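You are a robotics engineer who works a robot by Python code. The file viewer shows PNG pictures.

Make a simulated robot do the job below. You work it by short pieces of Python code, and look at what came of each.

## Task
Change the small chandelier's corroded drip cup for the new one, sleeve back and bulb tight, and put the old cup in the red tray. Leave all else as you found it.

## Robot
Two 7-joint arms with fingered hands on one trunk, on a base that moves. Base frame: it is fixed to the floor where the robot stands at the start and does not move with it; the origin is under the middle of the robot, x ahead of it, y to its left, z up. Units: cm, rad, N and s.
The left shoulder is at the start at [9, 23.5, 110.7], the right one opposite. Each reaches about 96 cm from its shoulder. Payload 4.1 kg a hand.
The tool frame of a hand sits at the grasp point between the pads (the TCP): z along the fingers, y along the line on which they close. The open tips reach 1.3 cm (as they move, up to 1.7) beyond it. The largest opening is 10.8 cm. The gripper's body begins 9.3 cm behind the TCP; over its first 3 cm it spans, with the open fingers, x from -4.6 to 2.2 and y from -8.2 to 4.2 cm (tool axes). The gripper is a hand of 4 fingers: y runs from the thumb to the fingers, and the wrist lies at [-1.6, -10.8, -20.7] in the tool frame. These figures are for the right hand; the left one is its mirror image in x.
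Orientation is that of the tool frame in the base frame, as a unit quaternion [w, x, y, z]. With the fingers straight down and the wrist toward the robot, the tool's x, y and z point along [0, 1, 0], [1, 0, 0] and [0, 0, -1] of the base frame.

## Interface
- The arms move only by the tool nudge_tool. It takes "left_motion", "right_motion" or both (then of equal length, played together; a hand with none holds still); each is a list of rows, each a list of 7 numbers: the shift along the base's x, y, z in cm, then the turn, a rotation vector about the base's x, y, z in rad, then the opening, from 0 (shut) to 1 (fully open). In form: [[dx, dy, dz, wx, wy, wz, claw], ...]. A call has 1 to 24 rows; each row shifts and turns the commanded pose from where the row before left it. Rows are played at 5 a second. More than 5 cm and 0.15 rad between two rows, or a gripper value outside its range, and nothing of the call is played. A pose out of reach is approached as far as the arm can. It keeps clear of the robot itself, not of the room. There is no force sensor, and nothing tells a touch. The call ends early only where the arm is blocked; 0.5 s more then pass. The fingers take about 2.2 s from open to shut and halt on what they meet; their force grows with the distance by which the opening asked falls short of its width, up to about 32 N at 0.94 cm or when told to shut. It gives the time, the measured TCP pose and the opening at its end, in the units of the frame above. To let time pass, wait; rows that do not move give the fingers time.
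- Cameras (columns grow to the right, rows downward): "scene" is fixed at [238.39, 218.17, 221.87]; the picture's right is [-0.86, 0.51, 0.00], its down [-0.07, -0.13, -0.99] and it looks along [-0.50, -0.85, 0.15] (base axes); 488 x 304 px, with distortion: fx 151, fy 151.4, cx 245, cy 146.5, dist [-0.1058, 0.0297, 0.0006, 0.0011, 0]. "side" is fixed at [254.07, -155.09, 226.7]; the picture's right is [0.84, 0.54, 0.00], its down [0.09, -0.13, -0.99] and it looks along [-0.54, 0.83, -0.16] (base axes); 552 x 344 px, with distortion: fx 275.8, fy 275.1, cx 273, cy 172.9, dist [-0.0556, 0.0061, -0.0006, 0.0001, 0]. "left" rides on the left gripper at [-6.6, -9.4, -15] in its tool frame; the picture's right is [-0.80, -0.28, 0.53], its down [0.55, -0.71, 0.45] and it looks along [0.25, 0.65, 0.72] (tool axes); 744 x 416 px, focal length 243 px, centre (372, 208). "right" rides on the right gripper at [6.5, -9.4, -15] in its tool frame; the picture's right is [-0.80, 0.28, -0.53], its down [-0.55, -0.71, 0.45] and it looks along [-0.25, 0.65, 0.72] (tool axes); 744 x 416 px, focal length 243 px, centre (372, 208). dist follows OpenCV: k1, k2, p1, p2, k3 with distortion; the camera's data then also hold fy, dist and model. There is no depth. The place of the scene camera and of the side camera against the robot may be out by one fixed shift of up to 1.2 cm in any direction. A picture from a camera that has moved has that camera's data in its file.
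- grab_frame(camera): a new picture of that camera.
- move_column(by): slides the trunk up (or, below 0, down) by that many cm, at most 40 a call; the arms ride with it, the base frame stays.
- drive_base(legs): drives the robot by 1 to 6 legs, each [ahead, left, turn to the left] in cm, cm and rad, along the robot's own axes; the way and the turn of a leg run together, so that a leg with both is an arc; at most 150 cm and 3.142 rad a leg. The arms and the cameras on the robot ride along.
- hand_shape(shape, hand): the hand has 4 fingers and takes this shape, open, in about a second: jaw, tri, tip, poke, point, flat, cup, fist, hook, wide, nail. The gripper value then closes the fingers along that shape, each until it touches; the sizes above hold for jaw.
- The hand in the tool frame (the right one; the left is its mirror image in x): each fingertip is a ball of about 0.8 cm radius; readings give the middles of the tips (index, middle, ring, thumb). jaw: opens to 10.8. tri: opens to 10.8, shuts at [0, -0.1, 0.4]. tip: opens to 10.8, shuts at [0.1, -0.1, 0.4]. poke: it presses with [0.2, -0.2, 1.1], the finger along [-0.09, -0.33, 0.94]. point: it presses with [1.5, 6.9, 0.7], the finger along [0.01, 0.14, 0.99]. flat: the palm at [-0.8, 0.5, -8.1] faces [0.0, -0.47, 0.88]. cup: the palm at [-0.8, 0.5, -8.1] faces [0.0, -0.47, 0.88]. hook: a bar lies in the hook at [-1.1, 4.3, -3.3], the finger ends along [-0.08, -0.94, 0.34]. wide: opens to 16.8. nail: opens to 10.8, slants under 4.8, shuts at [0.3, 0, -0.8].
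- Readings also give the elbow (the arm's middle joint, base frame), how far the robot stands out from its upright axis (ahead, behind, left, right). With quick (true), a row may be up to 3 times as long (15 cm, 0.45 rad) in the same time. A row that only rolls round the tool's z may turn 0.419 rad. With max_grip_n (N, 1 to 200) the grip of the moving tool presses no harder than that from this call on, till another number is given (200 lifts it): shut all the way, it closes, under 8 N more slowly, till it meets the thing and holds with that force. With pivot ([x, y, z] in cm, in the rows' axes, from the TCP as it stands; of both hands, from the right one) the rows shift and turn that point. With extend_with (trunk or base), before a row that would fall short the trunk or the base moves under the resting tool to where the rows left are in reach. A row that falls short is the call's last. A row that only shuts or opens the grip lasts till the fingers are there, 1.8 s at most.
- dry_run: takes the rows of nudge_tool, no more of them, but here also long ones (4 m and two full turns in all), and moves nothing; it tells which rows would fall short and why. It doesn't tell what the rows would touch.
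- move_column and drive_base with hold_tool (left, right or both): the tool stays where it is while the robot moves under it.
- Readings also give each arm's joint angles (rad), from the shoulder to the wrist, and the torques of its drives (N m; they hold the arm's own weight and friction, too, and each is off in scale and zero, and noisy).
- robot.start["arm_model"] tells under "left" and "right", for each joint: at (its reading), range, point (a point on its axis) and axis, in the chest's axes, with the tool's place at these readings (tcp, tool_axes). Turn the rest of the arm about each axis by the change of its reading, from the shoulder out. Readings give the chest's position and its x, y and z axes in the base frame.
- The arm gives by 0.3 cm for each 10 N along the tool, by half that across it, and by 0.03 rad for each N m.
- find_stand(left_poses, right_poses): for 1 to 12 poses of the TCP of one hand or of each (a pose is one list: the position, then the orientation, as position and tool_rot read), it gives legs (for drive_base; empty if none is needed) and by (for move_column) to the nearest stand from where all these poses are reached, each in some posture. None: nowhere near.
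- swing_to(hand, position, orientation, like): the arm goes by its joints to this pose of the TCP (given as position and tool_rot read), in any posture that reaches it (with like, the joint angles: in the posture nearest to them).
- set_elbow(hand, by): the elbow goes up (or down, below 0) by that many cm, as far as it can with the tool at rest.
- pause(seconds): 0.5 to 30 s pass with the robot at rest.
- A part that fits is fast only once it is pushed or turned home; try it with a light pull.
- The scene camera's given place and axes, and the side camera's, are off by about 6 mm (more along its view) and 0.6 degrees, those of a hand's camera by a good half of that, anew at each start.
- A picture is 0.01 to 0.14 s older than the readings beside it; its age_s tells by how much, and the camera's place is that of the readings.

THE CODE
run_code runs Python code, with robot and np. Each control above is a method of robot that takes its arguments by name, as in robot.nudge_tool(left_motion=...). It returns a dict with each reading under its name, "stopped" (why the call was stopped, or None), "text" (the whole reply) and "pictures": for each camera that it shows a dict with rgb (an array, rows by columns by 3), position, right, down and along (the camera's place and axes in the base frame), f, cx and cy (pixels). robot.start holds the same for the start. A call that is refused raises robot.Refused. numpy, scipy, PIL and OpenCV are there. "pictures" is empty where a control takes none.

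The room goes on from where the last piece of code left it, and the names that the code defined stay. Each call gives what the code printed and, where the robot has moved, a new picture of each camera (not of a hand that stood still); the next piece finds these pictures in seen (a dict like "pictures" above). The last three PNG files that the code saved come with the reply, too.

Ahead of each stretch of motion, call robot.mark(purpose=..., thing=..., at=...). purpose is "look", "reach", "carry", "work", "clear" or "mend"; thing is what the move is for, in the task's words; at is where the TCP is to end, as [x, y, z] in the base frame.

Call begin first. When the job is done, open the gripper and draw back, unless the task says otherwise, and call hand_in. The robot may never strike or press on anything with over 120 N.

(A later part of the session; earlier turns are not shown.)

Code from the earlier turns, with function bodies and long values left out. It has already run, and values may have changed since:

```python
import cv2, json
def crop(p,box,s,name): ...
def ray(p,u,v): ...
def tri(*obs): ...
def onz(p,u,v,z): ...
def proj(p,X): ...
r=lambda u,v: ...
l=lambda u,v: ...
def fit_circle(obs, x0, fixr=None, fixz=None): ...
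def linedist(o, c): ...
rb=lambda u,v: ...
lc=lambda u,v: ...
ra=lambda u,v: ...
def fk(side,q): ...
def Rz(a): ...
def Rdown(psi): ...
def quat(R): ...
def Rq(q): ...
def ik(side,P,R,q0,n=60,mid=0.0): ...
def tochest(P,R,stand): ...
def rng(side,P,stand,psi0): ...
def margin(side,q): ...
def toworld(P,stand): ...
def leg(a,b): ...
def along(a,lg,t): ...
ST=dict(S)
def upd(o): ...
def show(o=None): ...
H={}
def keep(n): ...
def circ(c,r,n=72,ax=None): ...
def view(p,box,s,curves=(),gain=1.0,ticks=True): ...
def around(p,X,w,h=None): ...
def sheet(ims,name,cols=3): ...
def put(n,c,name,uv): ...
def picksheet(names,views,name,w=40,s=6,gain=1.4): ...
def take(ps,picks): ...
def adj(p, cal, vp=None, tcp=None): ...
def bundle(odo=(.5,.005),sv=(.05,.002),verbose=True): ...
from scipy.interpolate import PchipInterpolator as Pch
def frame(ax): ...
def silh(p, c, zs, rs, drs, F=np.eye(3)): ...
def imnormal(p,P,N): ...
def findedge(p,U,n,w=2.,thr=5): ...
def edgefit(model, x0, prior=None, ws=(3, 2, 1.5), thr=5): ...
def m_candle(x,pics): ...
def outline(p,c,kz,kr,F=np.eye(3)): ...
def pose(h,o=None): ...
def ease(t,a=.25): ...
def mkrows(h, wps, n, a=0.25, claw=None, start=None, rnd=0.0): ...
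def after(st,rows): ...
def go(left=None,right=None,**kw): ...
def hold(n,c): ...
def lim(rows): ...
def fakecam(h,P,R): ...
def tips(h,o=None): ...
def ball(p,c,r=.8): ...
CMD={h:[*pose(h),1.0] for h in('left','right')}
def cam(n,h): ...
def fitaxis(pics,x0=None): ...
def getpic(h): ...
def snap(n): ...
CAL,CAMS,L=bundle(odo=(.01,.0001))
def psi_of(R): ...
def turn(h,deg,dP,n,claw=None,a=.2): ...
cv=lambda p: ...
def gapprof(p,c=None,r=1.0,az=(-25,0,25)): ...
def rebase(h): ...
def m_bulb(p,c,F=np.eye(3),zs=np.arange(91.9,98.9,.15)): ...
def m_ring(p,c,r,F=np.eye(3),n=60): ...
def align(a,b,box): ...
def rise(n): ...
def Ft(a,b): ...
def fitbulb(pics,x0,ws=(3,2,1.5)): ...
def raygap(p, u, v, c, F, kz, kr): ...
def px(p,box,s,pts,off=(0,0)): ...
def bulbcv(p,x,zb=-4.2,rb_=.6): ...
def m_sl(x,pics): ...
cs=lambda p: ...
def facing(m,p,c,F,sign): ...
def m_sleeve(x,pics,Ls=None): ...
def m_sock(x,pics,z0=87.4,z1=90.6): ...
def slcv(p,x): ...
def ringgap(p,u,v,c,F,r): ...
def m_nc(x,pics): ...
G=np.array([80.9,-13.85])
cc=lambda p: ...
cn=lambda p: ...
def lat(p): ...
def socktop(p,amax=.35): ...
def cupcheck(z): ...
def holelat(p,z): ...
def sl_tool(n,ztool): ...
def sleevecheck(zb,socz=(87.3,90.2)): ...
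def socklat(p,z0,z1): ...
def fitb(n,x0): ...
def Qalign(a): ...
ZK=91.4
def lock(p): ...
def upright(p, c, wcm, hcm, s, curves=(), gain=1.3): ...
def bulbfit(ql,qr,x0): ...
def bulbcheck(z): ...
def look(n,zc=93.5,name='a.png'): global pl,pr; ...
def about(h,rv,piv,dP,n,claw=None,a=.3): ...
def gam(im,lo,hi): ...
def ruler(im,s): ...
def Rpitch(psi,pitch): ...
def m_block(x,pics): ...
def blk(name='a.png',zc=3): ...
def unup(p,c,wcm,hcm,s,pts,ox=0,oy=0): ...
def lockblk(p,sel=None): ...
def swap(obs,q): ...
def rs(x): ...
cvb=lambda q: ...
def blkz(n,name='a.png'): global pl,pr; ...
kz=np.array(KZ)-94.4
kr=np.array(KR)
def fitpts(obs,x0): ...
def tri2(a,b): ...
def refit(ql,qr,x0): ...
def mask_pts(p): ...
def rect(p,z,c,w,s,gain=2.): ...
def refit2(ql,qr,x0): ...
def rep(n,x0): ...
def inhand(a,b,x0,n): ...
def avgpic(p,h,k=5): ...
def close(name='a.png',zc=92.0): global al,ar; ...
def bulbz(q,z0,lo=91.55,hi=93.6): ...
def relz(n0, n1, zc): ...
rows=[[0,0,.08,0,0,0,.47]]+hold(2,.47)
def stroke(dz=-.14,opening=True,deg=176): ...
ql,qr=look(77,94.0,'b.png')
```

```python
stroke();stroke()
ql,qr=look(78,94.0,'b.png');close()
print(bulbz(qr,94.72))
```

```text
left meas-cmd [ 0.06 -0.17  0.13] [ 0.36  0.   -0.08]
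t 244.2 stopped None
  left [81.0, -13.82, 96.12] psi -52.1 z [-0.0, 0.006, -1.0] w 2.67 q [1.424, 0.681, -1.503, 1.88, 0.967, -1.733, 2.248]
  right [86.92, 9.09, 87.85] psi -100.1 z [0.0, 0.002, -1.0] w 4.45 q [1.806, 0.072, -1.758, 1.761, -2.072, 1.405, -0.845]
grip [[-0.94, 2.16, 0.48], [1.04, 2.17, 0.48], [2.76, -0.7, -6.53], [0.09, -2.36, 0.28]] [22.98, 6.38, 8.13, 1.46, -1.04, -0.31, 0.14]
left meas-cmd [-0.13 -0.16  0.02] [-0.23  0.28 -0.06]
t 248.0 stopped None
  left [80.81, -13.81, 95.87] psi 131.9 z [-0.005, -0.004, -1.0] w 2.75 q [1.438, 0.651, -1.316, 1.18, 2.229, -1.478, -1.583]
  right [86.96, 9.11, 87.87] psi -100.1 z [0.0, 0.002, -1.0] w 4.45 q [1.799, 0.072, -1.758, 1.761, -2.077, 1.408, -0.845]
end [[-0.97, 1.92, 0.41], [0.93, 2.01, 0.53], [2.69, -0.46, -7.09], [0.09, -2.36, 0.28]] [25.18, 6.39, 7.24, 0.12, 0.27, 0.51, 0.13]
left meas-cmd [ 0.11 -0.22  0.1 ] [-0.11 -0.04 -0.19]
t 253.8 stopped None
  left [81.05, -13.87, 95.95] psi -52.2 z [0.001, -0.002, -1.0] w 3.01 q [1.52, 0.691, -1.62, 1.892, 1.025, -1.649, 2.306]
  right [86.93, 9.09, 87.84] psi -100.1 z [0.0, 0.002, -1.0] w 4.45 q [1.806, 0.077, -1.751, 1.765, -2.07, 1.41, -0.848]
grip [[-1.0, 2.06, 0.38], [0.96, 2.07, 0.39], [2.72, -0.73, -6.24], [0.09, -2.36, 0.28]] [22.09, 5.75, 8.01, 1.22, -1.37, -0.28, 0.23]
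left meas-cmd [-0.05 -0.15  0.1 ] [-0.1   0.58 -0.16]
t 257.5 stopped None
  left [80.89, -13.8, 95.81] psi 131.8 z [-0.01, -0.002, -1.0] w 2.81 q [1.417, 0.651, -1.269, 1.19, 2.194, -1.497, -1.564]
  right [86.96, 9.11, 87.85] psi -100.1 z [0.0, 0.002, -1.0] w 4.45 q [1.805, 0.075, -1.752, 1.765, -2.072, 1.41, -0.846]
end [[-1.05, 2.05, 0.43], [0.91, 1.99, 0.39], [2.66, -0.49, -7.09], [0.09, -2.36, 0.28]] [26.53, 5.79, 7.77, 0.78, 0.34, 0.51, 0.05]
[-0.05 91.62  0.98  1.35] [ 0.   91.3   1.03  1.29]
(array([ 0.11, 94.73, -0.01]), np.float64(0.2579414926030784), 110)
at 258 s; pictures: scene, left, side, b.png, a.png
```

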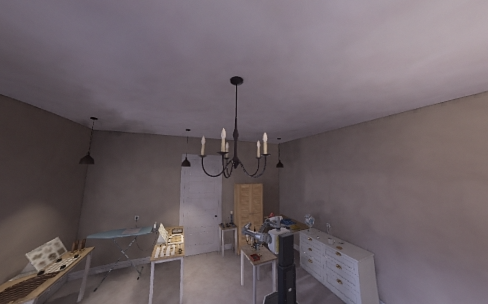

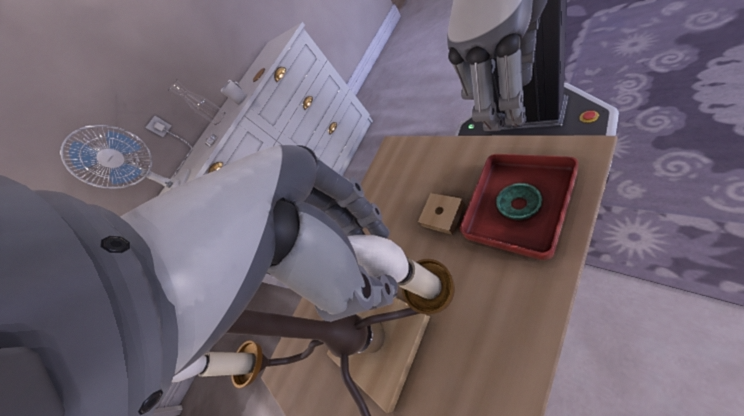

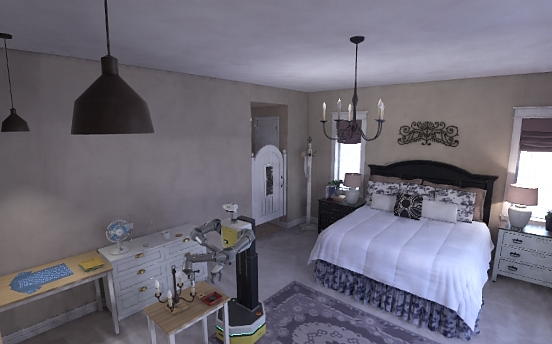

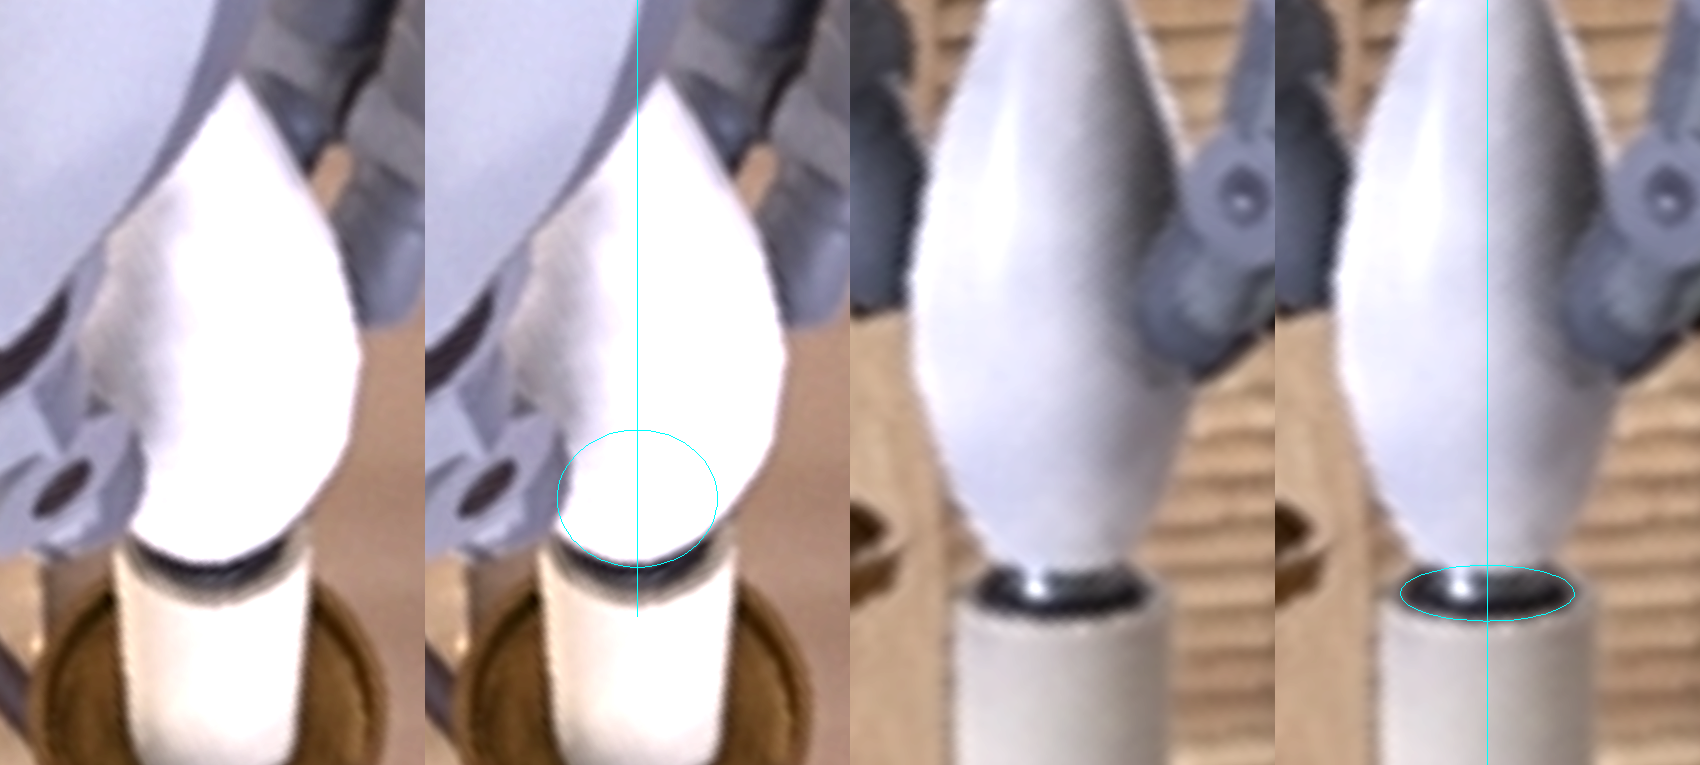

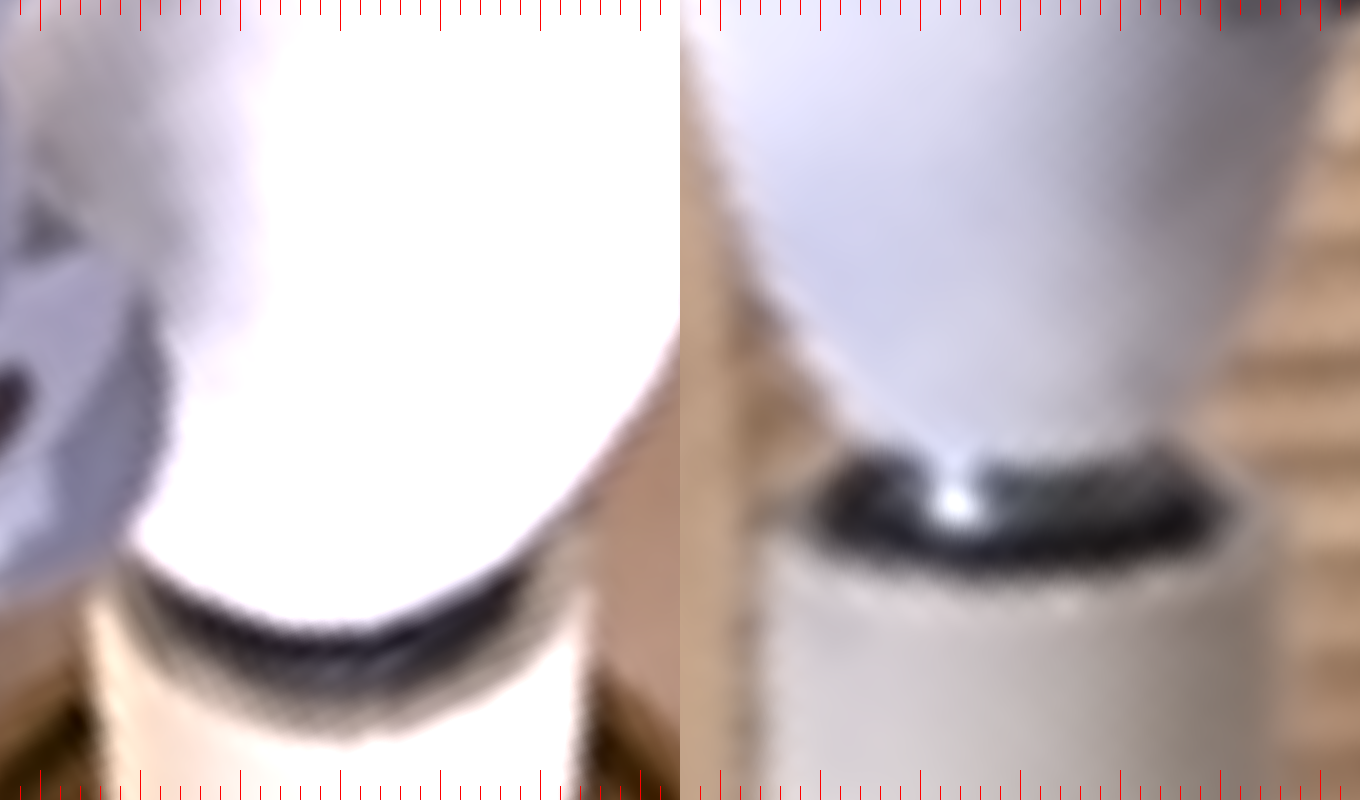

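```python
stroke()
ql,qr=look(79,94.0,'b.png');close()
print(bulbz(qr,94.6))
```

```text
left meas-cmd [ 0.05 -0.17  0.04] [ 0.4  -0.1  -0.19]
t 263.3 stopped None
  left [80.99, -13.82, 95.75] psi -52.2 z [0.002, 0.007, -1.0] w 2.88 q [1.429, 0.677, -1.529, 1.874, 0.965, -1.714, 2.26]
  right [86.94, 9.08, 87.84] psi -100.1 z [0.0, 0.002, -1.0] w 4.45 q [1.794, 0.066, -1.763, 1.756, -2.082, 1.407, -0.843]
grip [[-1.05, 2.05, 0.43], [0.91, 1.99, 0.39], [2.67, -0.82, -6.25], [0.09, -2.36, 0.28]] [22.74, 5.69, 7.87, 1.31, -1.11, -0.17, 0.25]
left meas-cmd [-0.06 -0.16  0.12] [ 0.02  0.26 -0.27]
t 267.0 stopped None
  left [80.88, -13.81, 95.69] psi 131.7 z [-0.004, 0.0, -1.0] w 2.68 q [1.422, 0.642, -1.299, 1.175, 2.208, -1.487, -1.583]
  right [86.94, 9.12, 87.87] psi -100.1 z [0.0, 0.002, -1.0] w 4.45 q [1.794, 0.068, -1.763, 1.758, -2.082, 1.407, -0.841]
end [[-1.05, 2.05, 0.43], [0.88, 1.92, 0.38], [2.66, -0.44, -7.16], [0.09, -2.36, 0.28]] [26.37, 6.4, 7.79, 0.35, 0.18, 0.6, 0.12]
[ 0.01 91.67  1.    1.35] [-0.01 91.31  1.03  1.3 ]
(array([ 0.12, 94.58, -0.01]), np.float64(0.24030165796818997), 108)
at 267 s; pictures: scene, side, b.png, a.png
```

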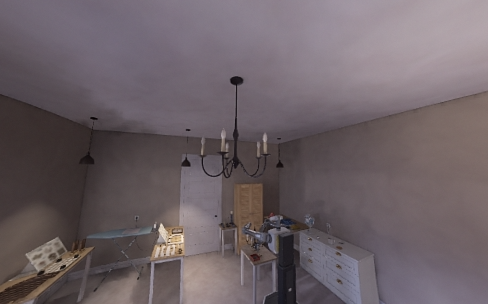

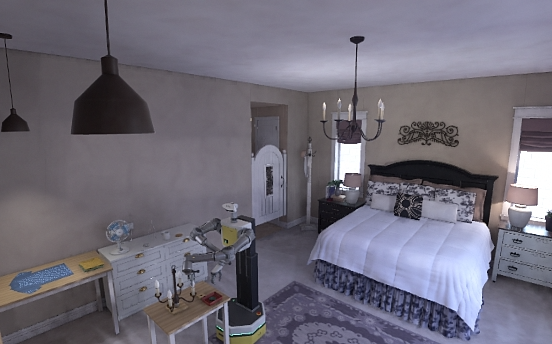

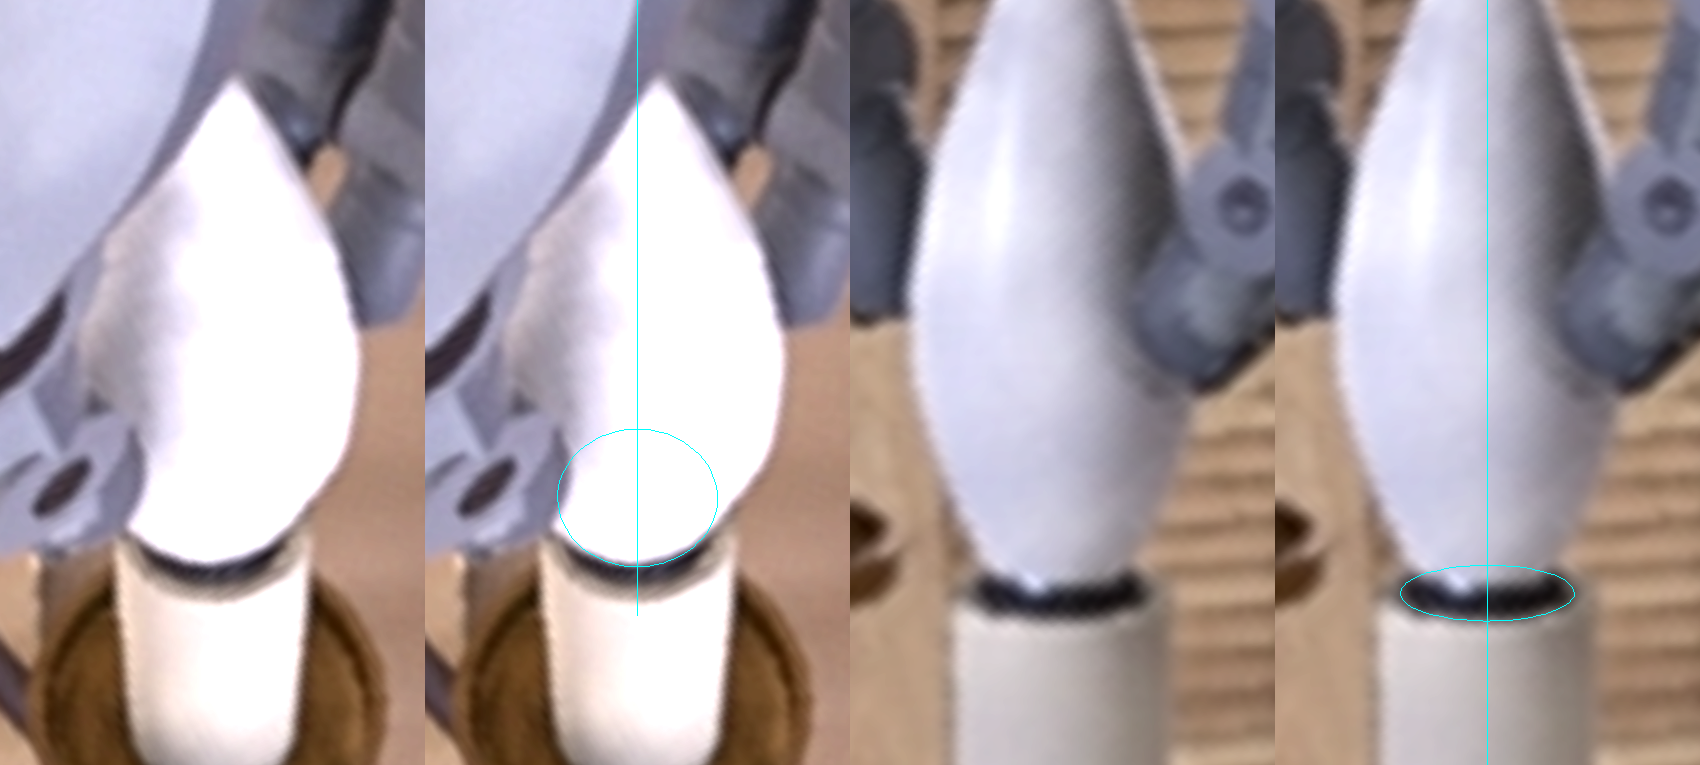

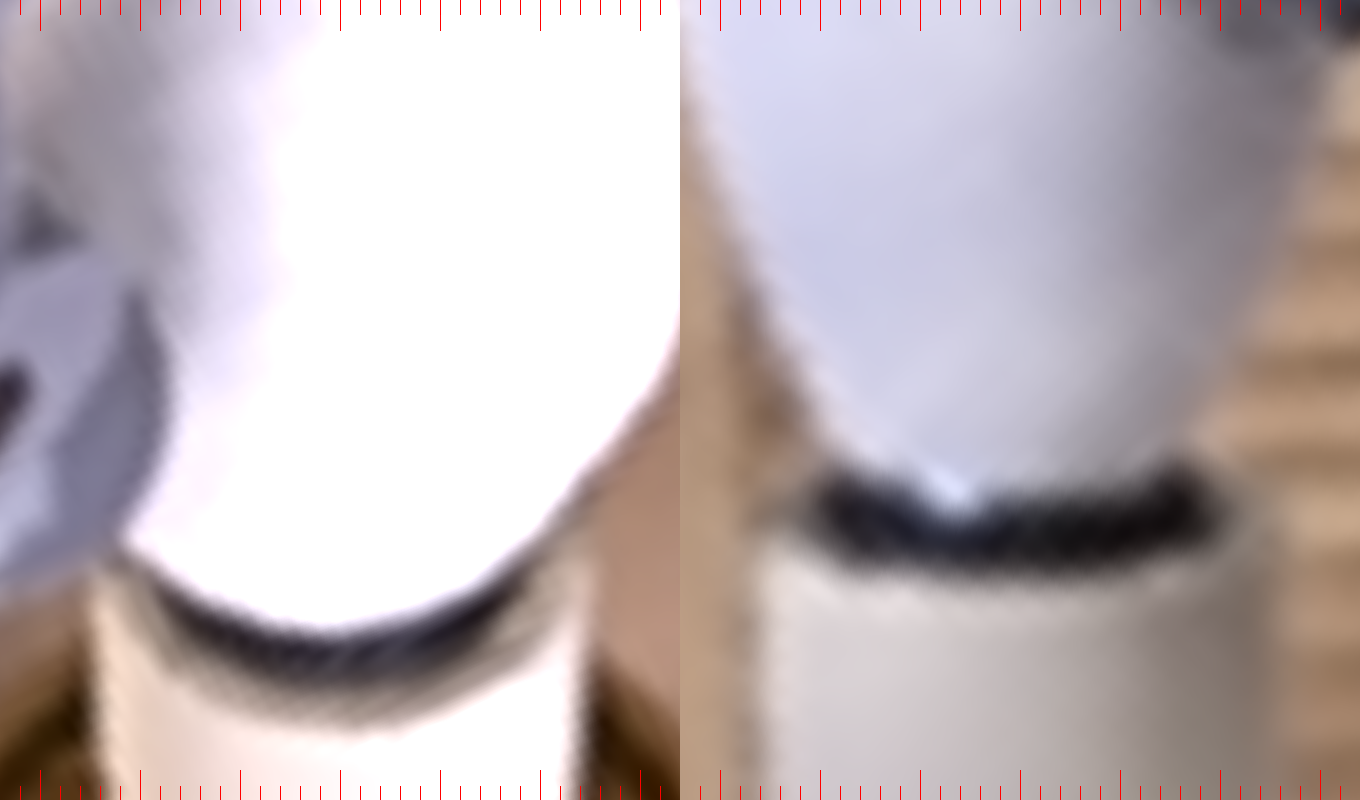

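```python
for n in sorted(H):
    if n<=20:
        st=H[n]['st'];P,R=pose('left',st)
        try:
            p=cam(n,'right');u=proj(p,[*G,93])[0]
            if not(20<u[0]<720 and 20<u[1]<400): print(n,'out');continue
            q,xx,e=lock(p);print(n,P,'psi %.0f'%np.degrees(np.arctan2(R[1,1],R[0,1])),st['left_gripper_width'],xx,bulbz(q,94.5),np.round(p['position']),st['left_joint torques'][-1])
        except Exception as ex: print(n,'err',ex)
```

```text
0 [61.78 16.67 99.12] psi 0 10.77 [-0.06 91.53  0.71  1.3 ] (array([ 0.06, 94.46, -0.01]), np.float64(0.17648538552168017), 105) [ 42. -25. 118.] 0.27
1 [ 77.22  16.28 107.12] psi -47 10.77 [ 0.36 91.13  0.98  0.92] (array([-0.45, 94.36,  0.03]), np.float64(0.1697212317251931), 106) [ 33.   2. 126.] 0.17
2 [ 87.83  -9.44 107.3 ] psi -94 10.79 [-0.06 91.4   1.25  1.19] (array([ 0.  , 94.54,  0.01]), np.float64(0.26706499930370897), 77) [ 47.  13. 126.] 0.23
3 [ 81.03 -13.86 102.17] psi -160 7.87 [ 0.01 91.24  1.24  1.35] (array([ 0.  , 94.51,  0.  ]), np.float64(0.10379600386741955), 102) [ 67.  16. 114.] 0.17
4 [ 80.85 -13.8   94.78] psi 135 5.47 [-0.02 91.2   1.24  1.36] (array([ 0.  , 94.4 ,  0.04]), np.float64(0.17771200855602287), 106) [ 67.  16. 114.] 0.24
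5 [ 80.85 -13.82  94.75] psi 135 2.86 [-0.01 91.13  1.13  1.35] (array([ 0.03, 94.59,  0.02]), np.float64(0.15178388983986277), 83) [ 67.  16. 114.] 0.32
6 [ 81.01 -13.86  94.91] psi -135 2.6 [-0.01 91.2   1.18  1.35] (array([-0.02, 94.6 ,  0.02]), np.float64(0.21674430202760522), 86) [ 67.  16. 114.] 0.21
7 [ 81.01 -13.65  94.97] psi -45 2.64 [ 0.01 91.47  0.85  1.35] (array([ 0.02, 94.43,  0.01]), np.float64(0.20577648699720372), 90) [ 67.  16. 114.] 0.22
8 [ 80.95 -13.59  94.88] psi 132 5.09 [ 0.   91.26  1.2   1.35] (array([ 0.04, 94.82, -0.03]), np.float64(0.16603153224798073), 85) [ 67.  16. 114.] 0.24
9 [ 81.13 -13.8   95.11] psi -52 2.79 [-0.   91.18  1.16  1.36] (array([ 0.04, 95.26, -0.07]), np.float64(0.1959535113313951), 90) [ 67.  16. 114.] 0.54
10 [ 80.58 -13.97  95.2 ] psi 132 5.14 [-0.01 91.17  1.08  1.35] (array([ 0.03, 94.91,  0.  ]), np.float64(0.18621846340700024), 85) [ 67.  16. 114.] 0.19
11 [ 81.05 -13.74  95.3 ] psi -52 2.67 [ 0.09 91.42  1.21  1.35] (array([ 0.05, 95.22, -0.06]), np.float64(0.16083761387428602), 87) [ 67.  16. 114.] 0.22
12 [ 80.95 -13.94  95.3 ] psi 132 4.99 [ 0.04 91.12  1.05  1.35] (array([ 0.03, 95.18, -0.03]), np.float64(0.12221491482484656), 91) [ 67.  16. 114.] 0.21
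13 [ 81.15 -13.86  95.5 ] psi -52 2.73 [ 0.07 91.29  1.06  1.35] (array([ 0.03, 95.55, -0.08]), np.float64(0.18505370531954998), 92) [ 67.  16. 114.] 0.6
14 [ 80.79 -13.96  95.47] psi 132 5.14 [-0.03 91.23  1.04  1.35] (array([ 0.02, 95.3 , -0.03]), np.float64(0.16638822071805465), 91) [ 67.  16. 114.] 0.27
15 [ 81.13 -13.78  95.62] psi -52 2.8 [ 0.11 91.29  1.1   1.35] (array([ 0.01, 95.17,  0.02]), np.float64(0.14828094327718647), 76) [ 67.  16. 114.] 0.54
16 [ 81.07 -13.86  95.68] psi -52 2.78 [ 0.1  91.14  0.9   1.35] (array([ 0.03, 95.42,  0.01]), np.float64(0.13711266542819828), 66) [ 67.  16. 114.] 0.46
17 [ 81.09 -13.99  95.66] psi 132 5.08 [ 0.11 91.2   0.99  1.35] (array([ 0.01, 95.25,  0.03]), np.float64(0.11725570418255837), 77) [ 67.  16. 114.] 0.22
18 [ 81.03 -13.77  95.8 ] psi -52 2.81 [ 0.11 91.24  1.01  1.35] (array([-0.11, 94.53,  0.19]), np.float64(0.3430298521226216), 75) [ 67.  16. 114.] 0.47
19 [ 81.1  -13.96  95.6 ] psi 132 5.16 [ 0.09 91.3   1.05  1.35] (array([ 0.02, 95.29,  0.02]), np.float64(0.19765120932053873), 69) [ 67.  16. 114.] 0.29
20 [ 80.88 -13.94  96.24] psi -52 2.81 [ 0.11 91.29  1.04  1.35] (array([-0.06, 94.19,  0.  ]), np.float64(0.29121088920143134), 50) [ 67.  16. 114.] 0.18
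at 267 s; pictures: none, as the robot has not moved
```

```python
stroke(-.12)
ql,qr=look(80,94.0,'b.png');close()
print(bulbz(qr,94.45))
```

```text
left meas-cmd [ 0.13 -0.28  0.06] [ 0.18  0.18 -0.08]
t 273.0 stopped None
  left [81.07, -13.93, 95.63] psi -52.1 z [-0.003, 0.003, -1.0] w 2.77 q [1.473, 0.684, -1.578, 1.883, 0.993, -1.676, 2.288]
  right [86.94, 9.09, 87.84] psi -100.1 z [0.0, 0.002, -1.0] w 4.45 q [1.801, 0.072, -1.756, 1.761, -2.075, 1.408, -0.845]
grip [[-1.03, 2.03, 0.48], [0.89, 2.15, 0.37], [2.67, -0.73, -6.55], [0.08, -2.32, 0.32]] [22.02, 6.49, 9.12, 1.26, -1.16, -0.19, 0.08]
left meas-cmd [ 0.04 -0.15 -0.06] [-0.12  0.32 -0.16]
t 276.9 stopped None
  left [80.98, -13.8, 95.39] psi 131.8 z [-0.006, -0.002, -1.0] w 2.74 q [1.419, 0.644, -1.29, 1.176, 2.204, -1.491, -1.581]
  right [86.95, 9.13, 87.86] psi -100.1 z [0.0, 0.002, -1.0] w 4.45 q [1.799, 0.072, -1.759, 1.759, -2.079, 1.407, -0.845]
end [[-1.15, 1.94, 0.37], [0.98, 1.94, 0.41], [2.77, -0.42, -7.12], [0.08, -2.32, 0.32]] [26.24, 7.13, 9.18, 0.76, 0.04, 1.18, -0.08]
[ 0.03 91.45  0.95  1.35] [-0.01 91.29  1.04  1.3 ]
(array([ 0.11, 94.46,  0.  ]), np.float64(0.3053087323722572), 112)
at 277 s; pictures: scene, side, b.png, a.png
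```

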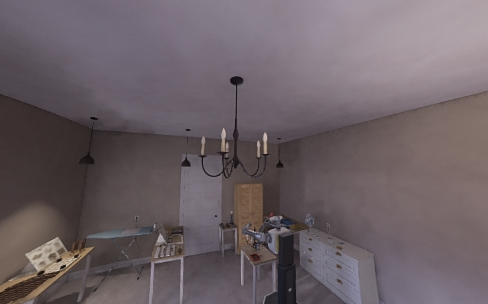

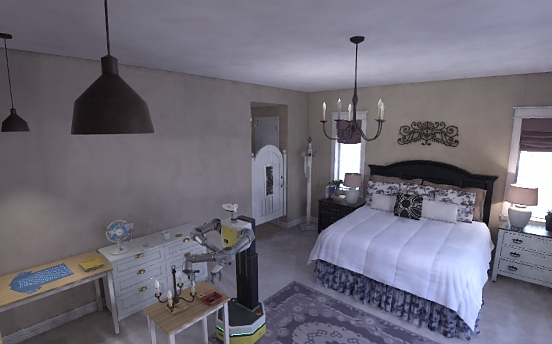

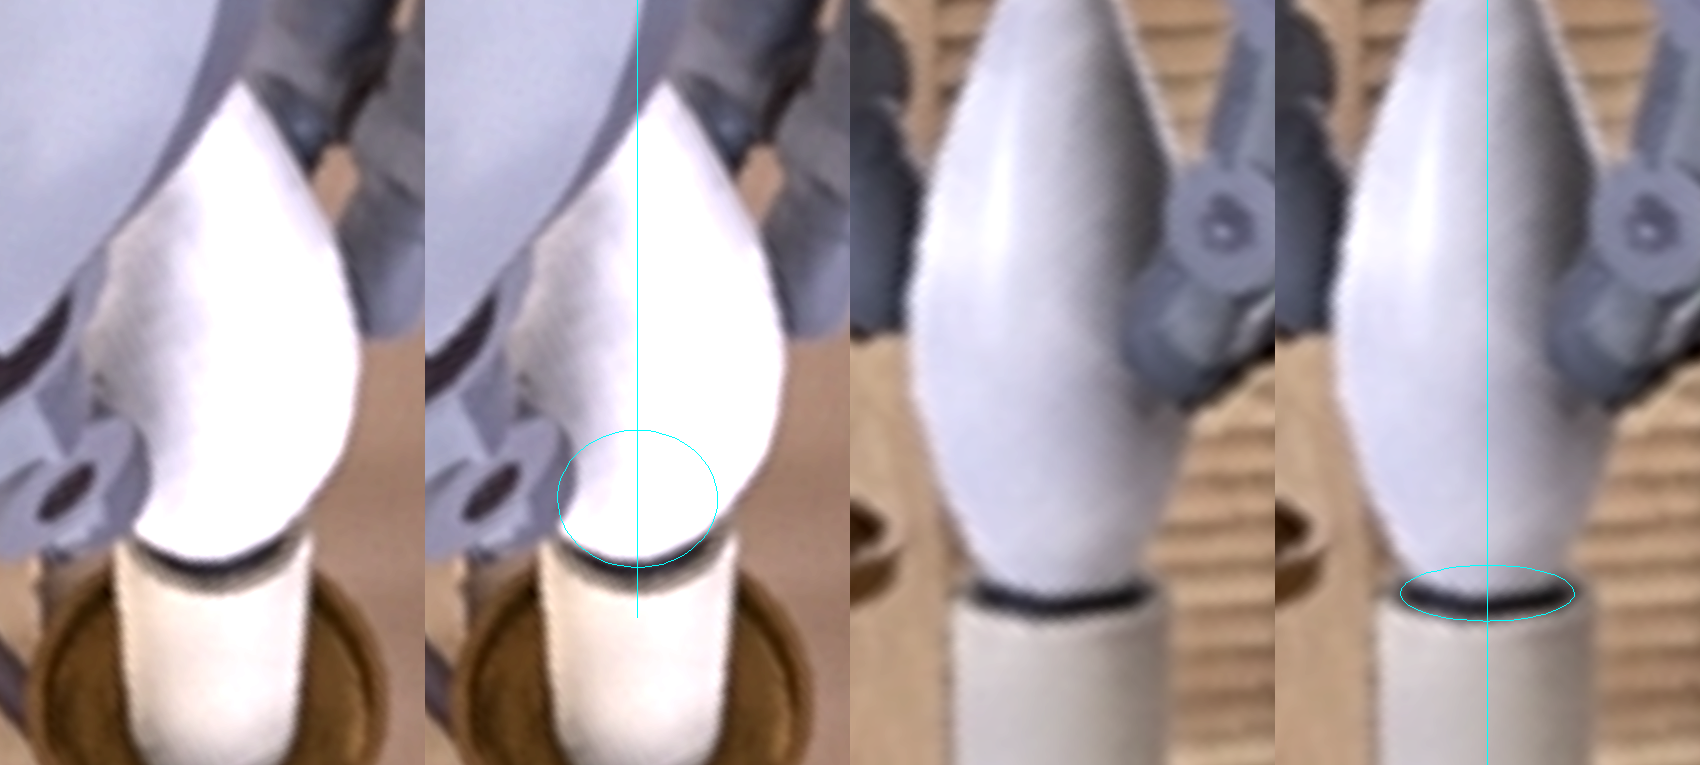

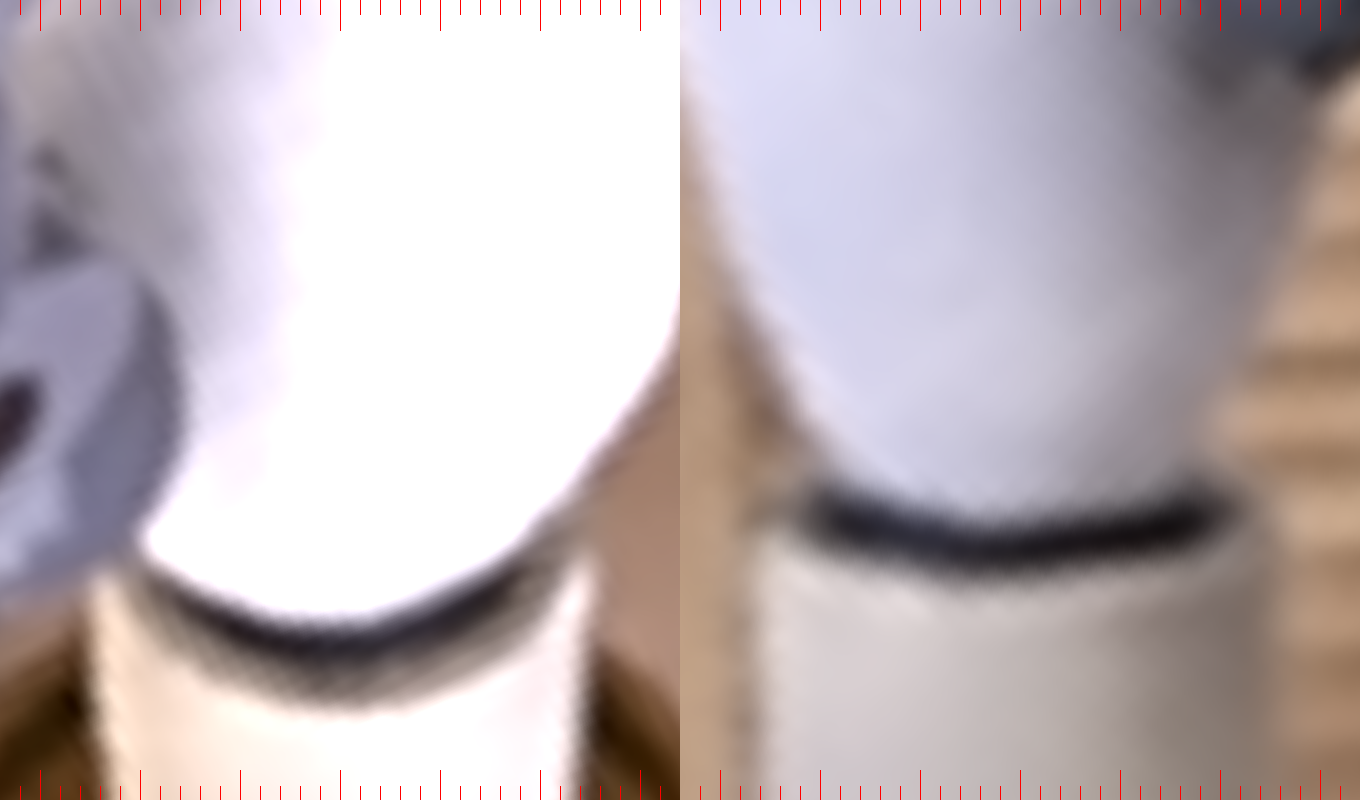

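```python
def band(q):
    im=np.array(upright(q,[*G,91.4],1.2,1.6,200,[],1.)).astype(float).mean(2);pr_=im.mean(1);i=np.argmin(pr_);lo=pr_[i]
    hi1=np.median(pr_[max(0,i-90):i-55]);hi2=np.median(pr_[i+50:i+80])
    a=i
    while pr_[a]<(lo+hi1)/2:a-=1
    b=i
    while pr_[b]<(lo+hi2)/2:b+=1
    area=np.sum(np.clip(1-pr_[i-55:i]/hi1,0,1))+np.sum(np.clip(1-pr_[i:i+50]/hi2,0,1))
    return a/200,b/200,(b-a)/200,round(area/200,3),round(lo),round(hi1),round(hi2)
for n in(79,80):print(n,band(lock(cam(n,'right'))[0]))
print(band(ar));AR80=ar
for _ in range(4):
    o=robot.grab_frame(camera='right');print(o.get('left_joint torques'),band(lock(adj(o['pictures']['right'],CAL['right']))[0]))
print(robot.dry_run(left_motion=turn('left',-50,[0,0,0],6))['text'][:300])
# a neighbour candle for comparison
ims=[upright(ar,[*G,92],4.5,6,90,[],1.2)]+[upright(ar,[*c,92],4.5,6,90,[],1.2) for c in((59.9,-10.7),(77.8,-34.6),(56.9,-31.7))]
sheet(ims,'a.png',4)
```

```text
79 (np.float64(0.735), np.float64(1.115), np.float64(0.38), np.float64(0.296), 24, 142, 143)
80 (np.float64(0.805), np.float64(1.105), np.float64(0.3), np.float64(0.233), 30, 142, 143)
(np.float64(0.805), np.float64(1.105), np.float64(0.3), np.float64(0.233), 31, 147, 149)
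None (np.float64(0.735), np.float64(1.035), np.float64(0.3), np.float64(0.233), 29, 139, 141)
None (np.float64(0.805), np.float64(1.105), np.float64(0.3), np.float64(0.233), 30, 144, 146)
None (np.float64(0.78), np.float64(1.075), np.float64(0.295), np.float64(0.235), 28, 138, 140)
None (np.float64(1.025), np.float64(1.32), np.float64(0.295), np.float64(0.234), 28, 138, 140)
every row is in reach
left fingertips at the last pose, as now bent (base frame): [[82.3, -12.1, 95.1], [80.2, -11.7, 95.1], [78.2, -13.8, 102.6], [80.5, -16.1, 95.2]]
at 277 s; pictures: scene, side, a.png
```

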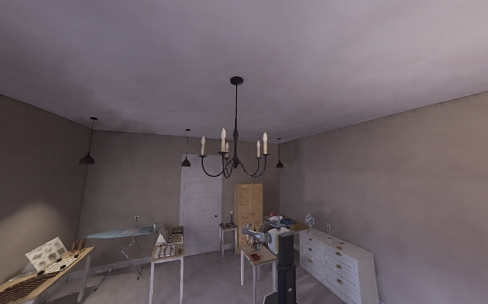

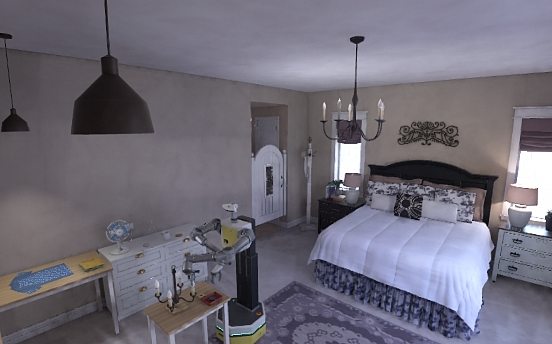

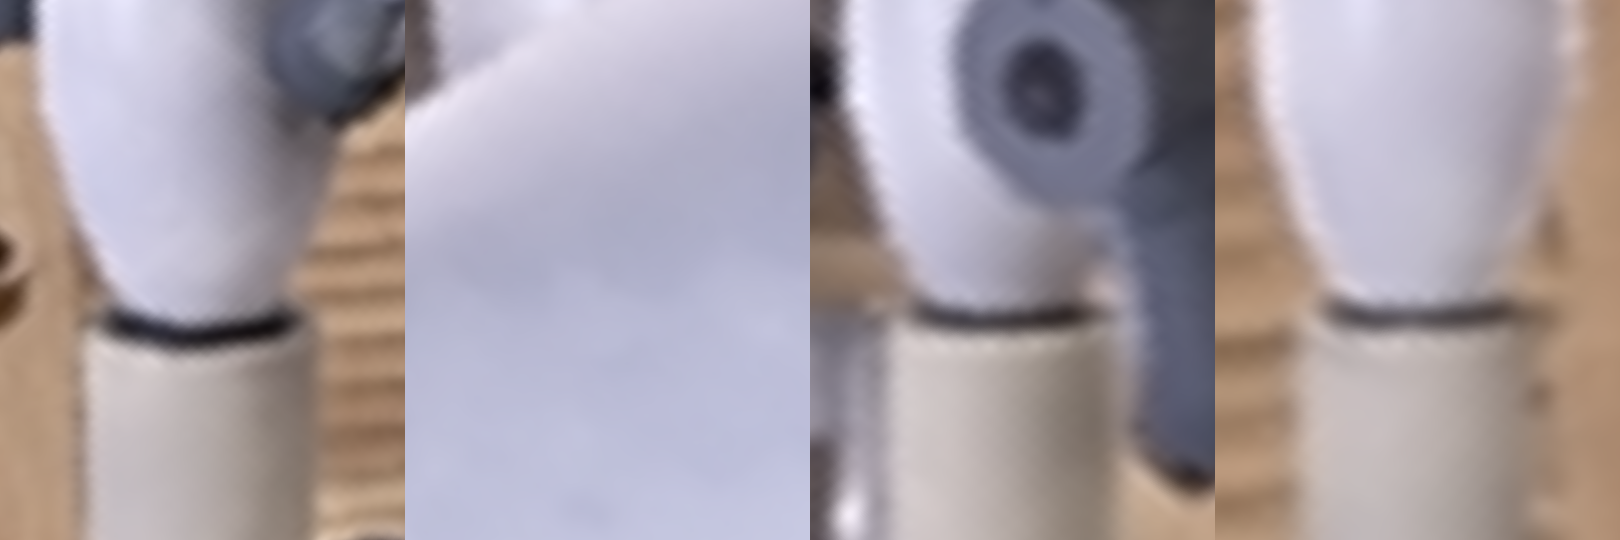

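```python
robot.mark(purpose='work',thing='bulb',at=[float(v) for v in CMD['left'][0]])
go(hold(1,0)+turn('left',-40,[0,0,-.02],6),max_grip_n=16)
print(ST['left_fingertips'],ST['left_joint torques'])
ql,qr=look(81,94.0,'b.png');close()
print(bulbz(qr,94.45),band(ar))
```

```text
left meas-cmd [-0.04 -0.19  0.1 ] [-0.01  0.34  0.06]
t 278.9 stopped None
  left [80.9, -13.84, 95.53] psi 92.1 z [-0.006, -0.0, -1.0] w 2.74 q [1.459, 0.428, -1.271, 0.927, 2.042, -1.913, -2.18]
  right [86.93, 9.12, 87.87] psi -100.1 z [0.0, 0.002, -1.0] w 4.45 q [1.799, 0.07, -1.759, 1.759, -2.077, 1.408, -0.845]
[[-0.94, 2.08, 0.42], [0.98, 1.94, 0.41], [2.77, -0.42, -7.12], [0.12, -2.17, 0.18]] [26.54, 6.88, 5.66, 0.93, -0.31, -0.04, 0.06]
[ 0.2  91.31  0.99  1.37] [ 0.01 91.28  1.04  1.29]
(array([ 0.03, 94.68, -0.  ]), np.float64(0.19344045153641076), 103) (np.float64(0.825), np.float64(1.115), np.float64(0.29), np.float64(0.229), 30, 143, 142)
at 279 s; pictures: scene, left, side, b.png, a.png
```

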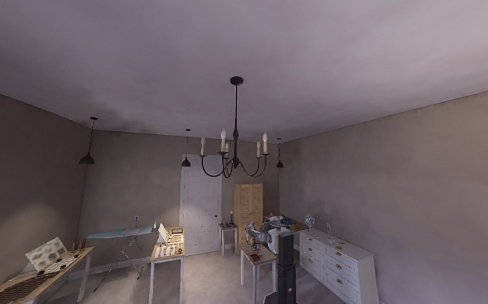

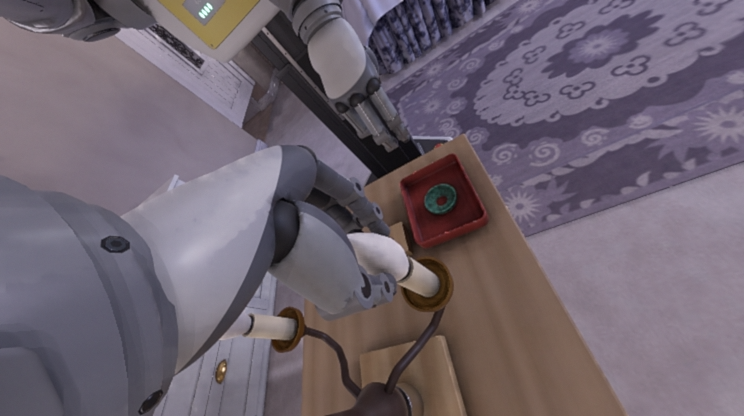

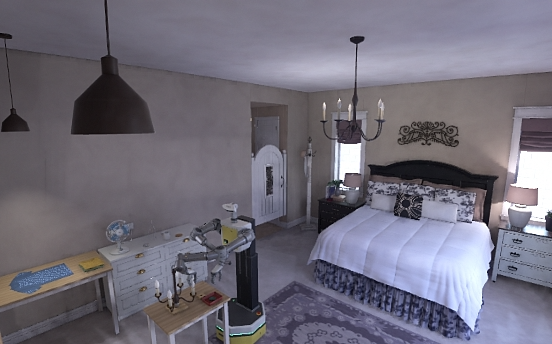

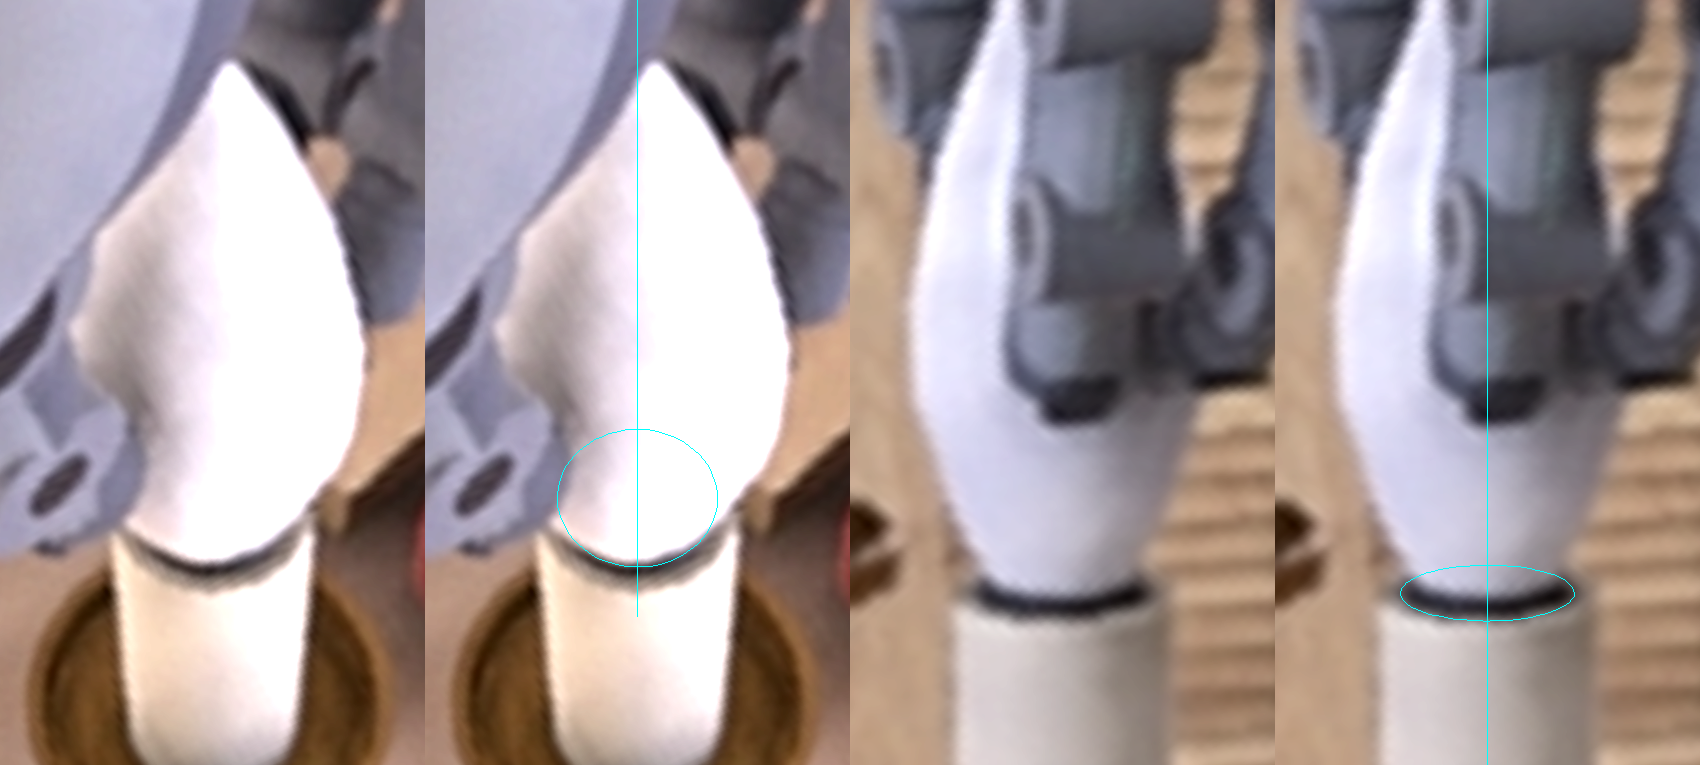

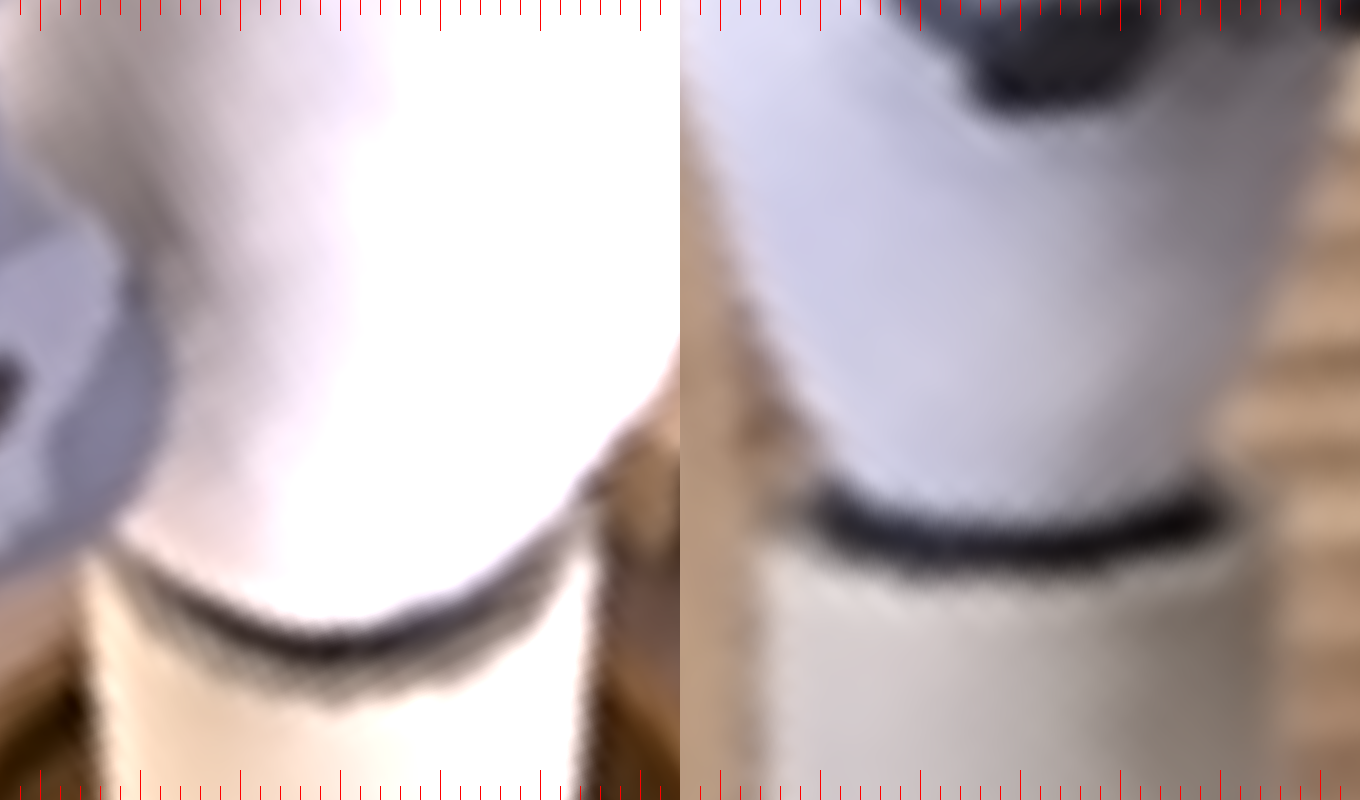

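```python
AR81=ar
def edges(q):
    # left outline of glass (lower and upper taper) and of the sleeve, in cm on the upright plane
    s=100;im=np.array(upright(q,[*G,94],5,11,s,[],1.)).astype(float);f=im[...,2]-im[...,0]   # blue minus red: glass against wood
    def row(zrel,x0,w=25):
        r=int(550-zrel*s);g=f[r-5:r+6].mean(0);i0=int(250+x0*s);seg=g[i0-w:i0+w];lo,hi=seg[:8].mean(),seg[-8:].mean()
        return (i0+w-np.sum(np.clip((seg-lo)/(hi-lo),0,1))-250)/s
    return row
def prof(q,zb):
    row=edges(q);c=np.cos(np.radians(17));fz=Pch(kz,kr);out=[]
    for h in(-2.4,-2.1,-1.8,-1.5,-1.2,-.3,0,.3,2.2,2.5,2.8,3.1,3.4):out.append(row((zb+h-94)*c,-float(fz(h))-.05))
    return np.array(out)
np.set_printoptions(precision=3,suppress=True,linewidth=160)
for nm,q,zb in(('78',lock(cam(78,'right'))[0],94.5),('79',lock(cam(79,'right'))[0],94.5),('80',AR80,94.5),('81',AR81,94.5)):
    p_=prof(q,zb);print(nm,p_,'low-up %.3f'%(p_[:5].mean()-p_[8:].mean()))
ims=[]
for n in(4,5,79,80):
    q=cam(n,'left');n_,w_=lat(q)
    xx,e,k=edgefit(lambda x:m_sl([*(G+x[0]*n_),x[1],1.04,1.34],[q]),[0,ZK],ws=(2.5,1.5,1.2),thr=4);q=dict(q);q['position']=np.array(q['position'])-[*(xx[0]*n_),xx[1]-ZK]
    ims.append(upright(q,[*G,91.0],3.4,4.4,120,[],1.2))
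sheet(ims,'a.png',4)
```

```text
78 [-1.172 -1.314 -1.426 -1.509 -1.589 -1.791 -1.79  -1.773 -1.453 -1.373 -1.286 -1.167 -1.06 ] low-up -0.134
79 [-1.193 -1.332 -1.432 -1.525 -1.61  -1.793 -1.786 -1.766 -1.417 -1.364 -1.278 -1.159 -1.033] low-up -0.168
80 [-1.224 -1.354 -1.458 -1.547 -1.627 -1.802 -1.79  -1.745 -1.416 -1.368 -1.264 -1.147 -1.022] low-up -0.199
81 [-1.221 -1.347 -1.446 -1.535 -1.624 -1.799 -1.797 -1.791 -1.486 -1.435 -1.321 -1.011 -0.938] low-up -0.197
at 279 s; pictures: a.png
```

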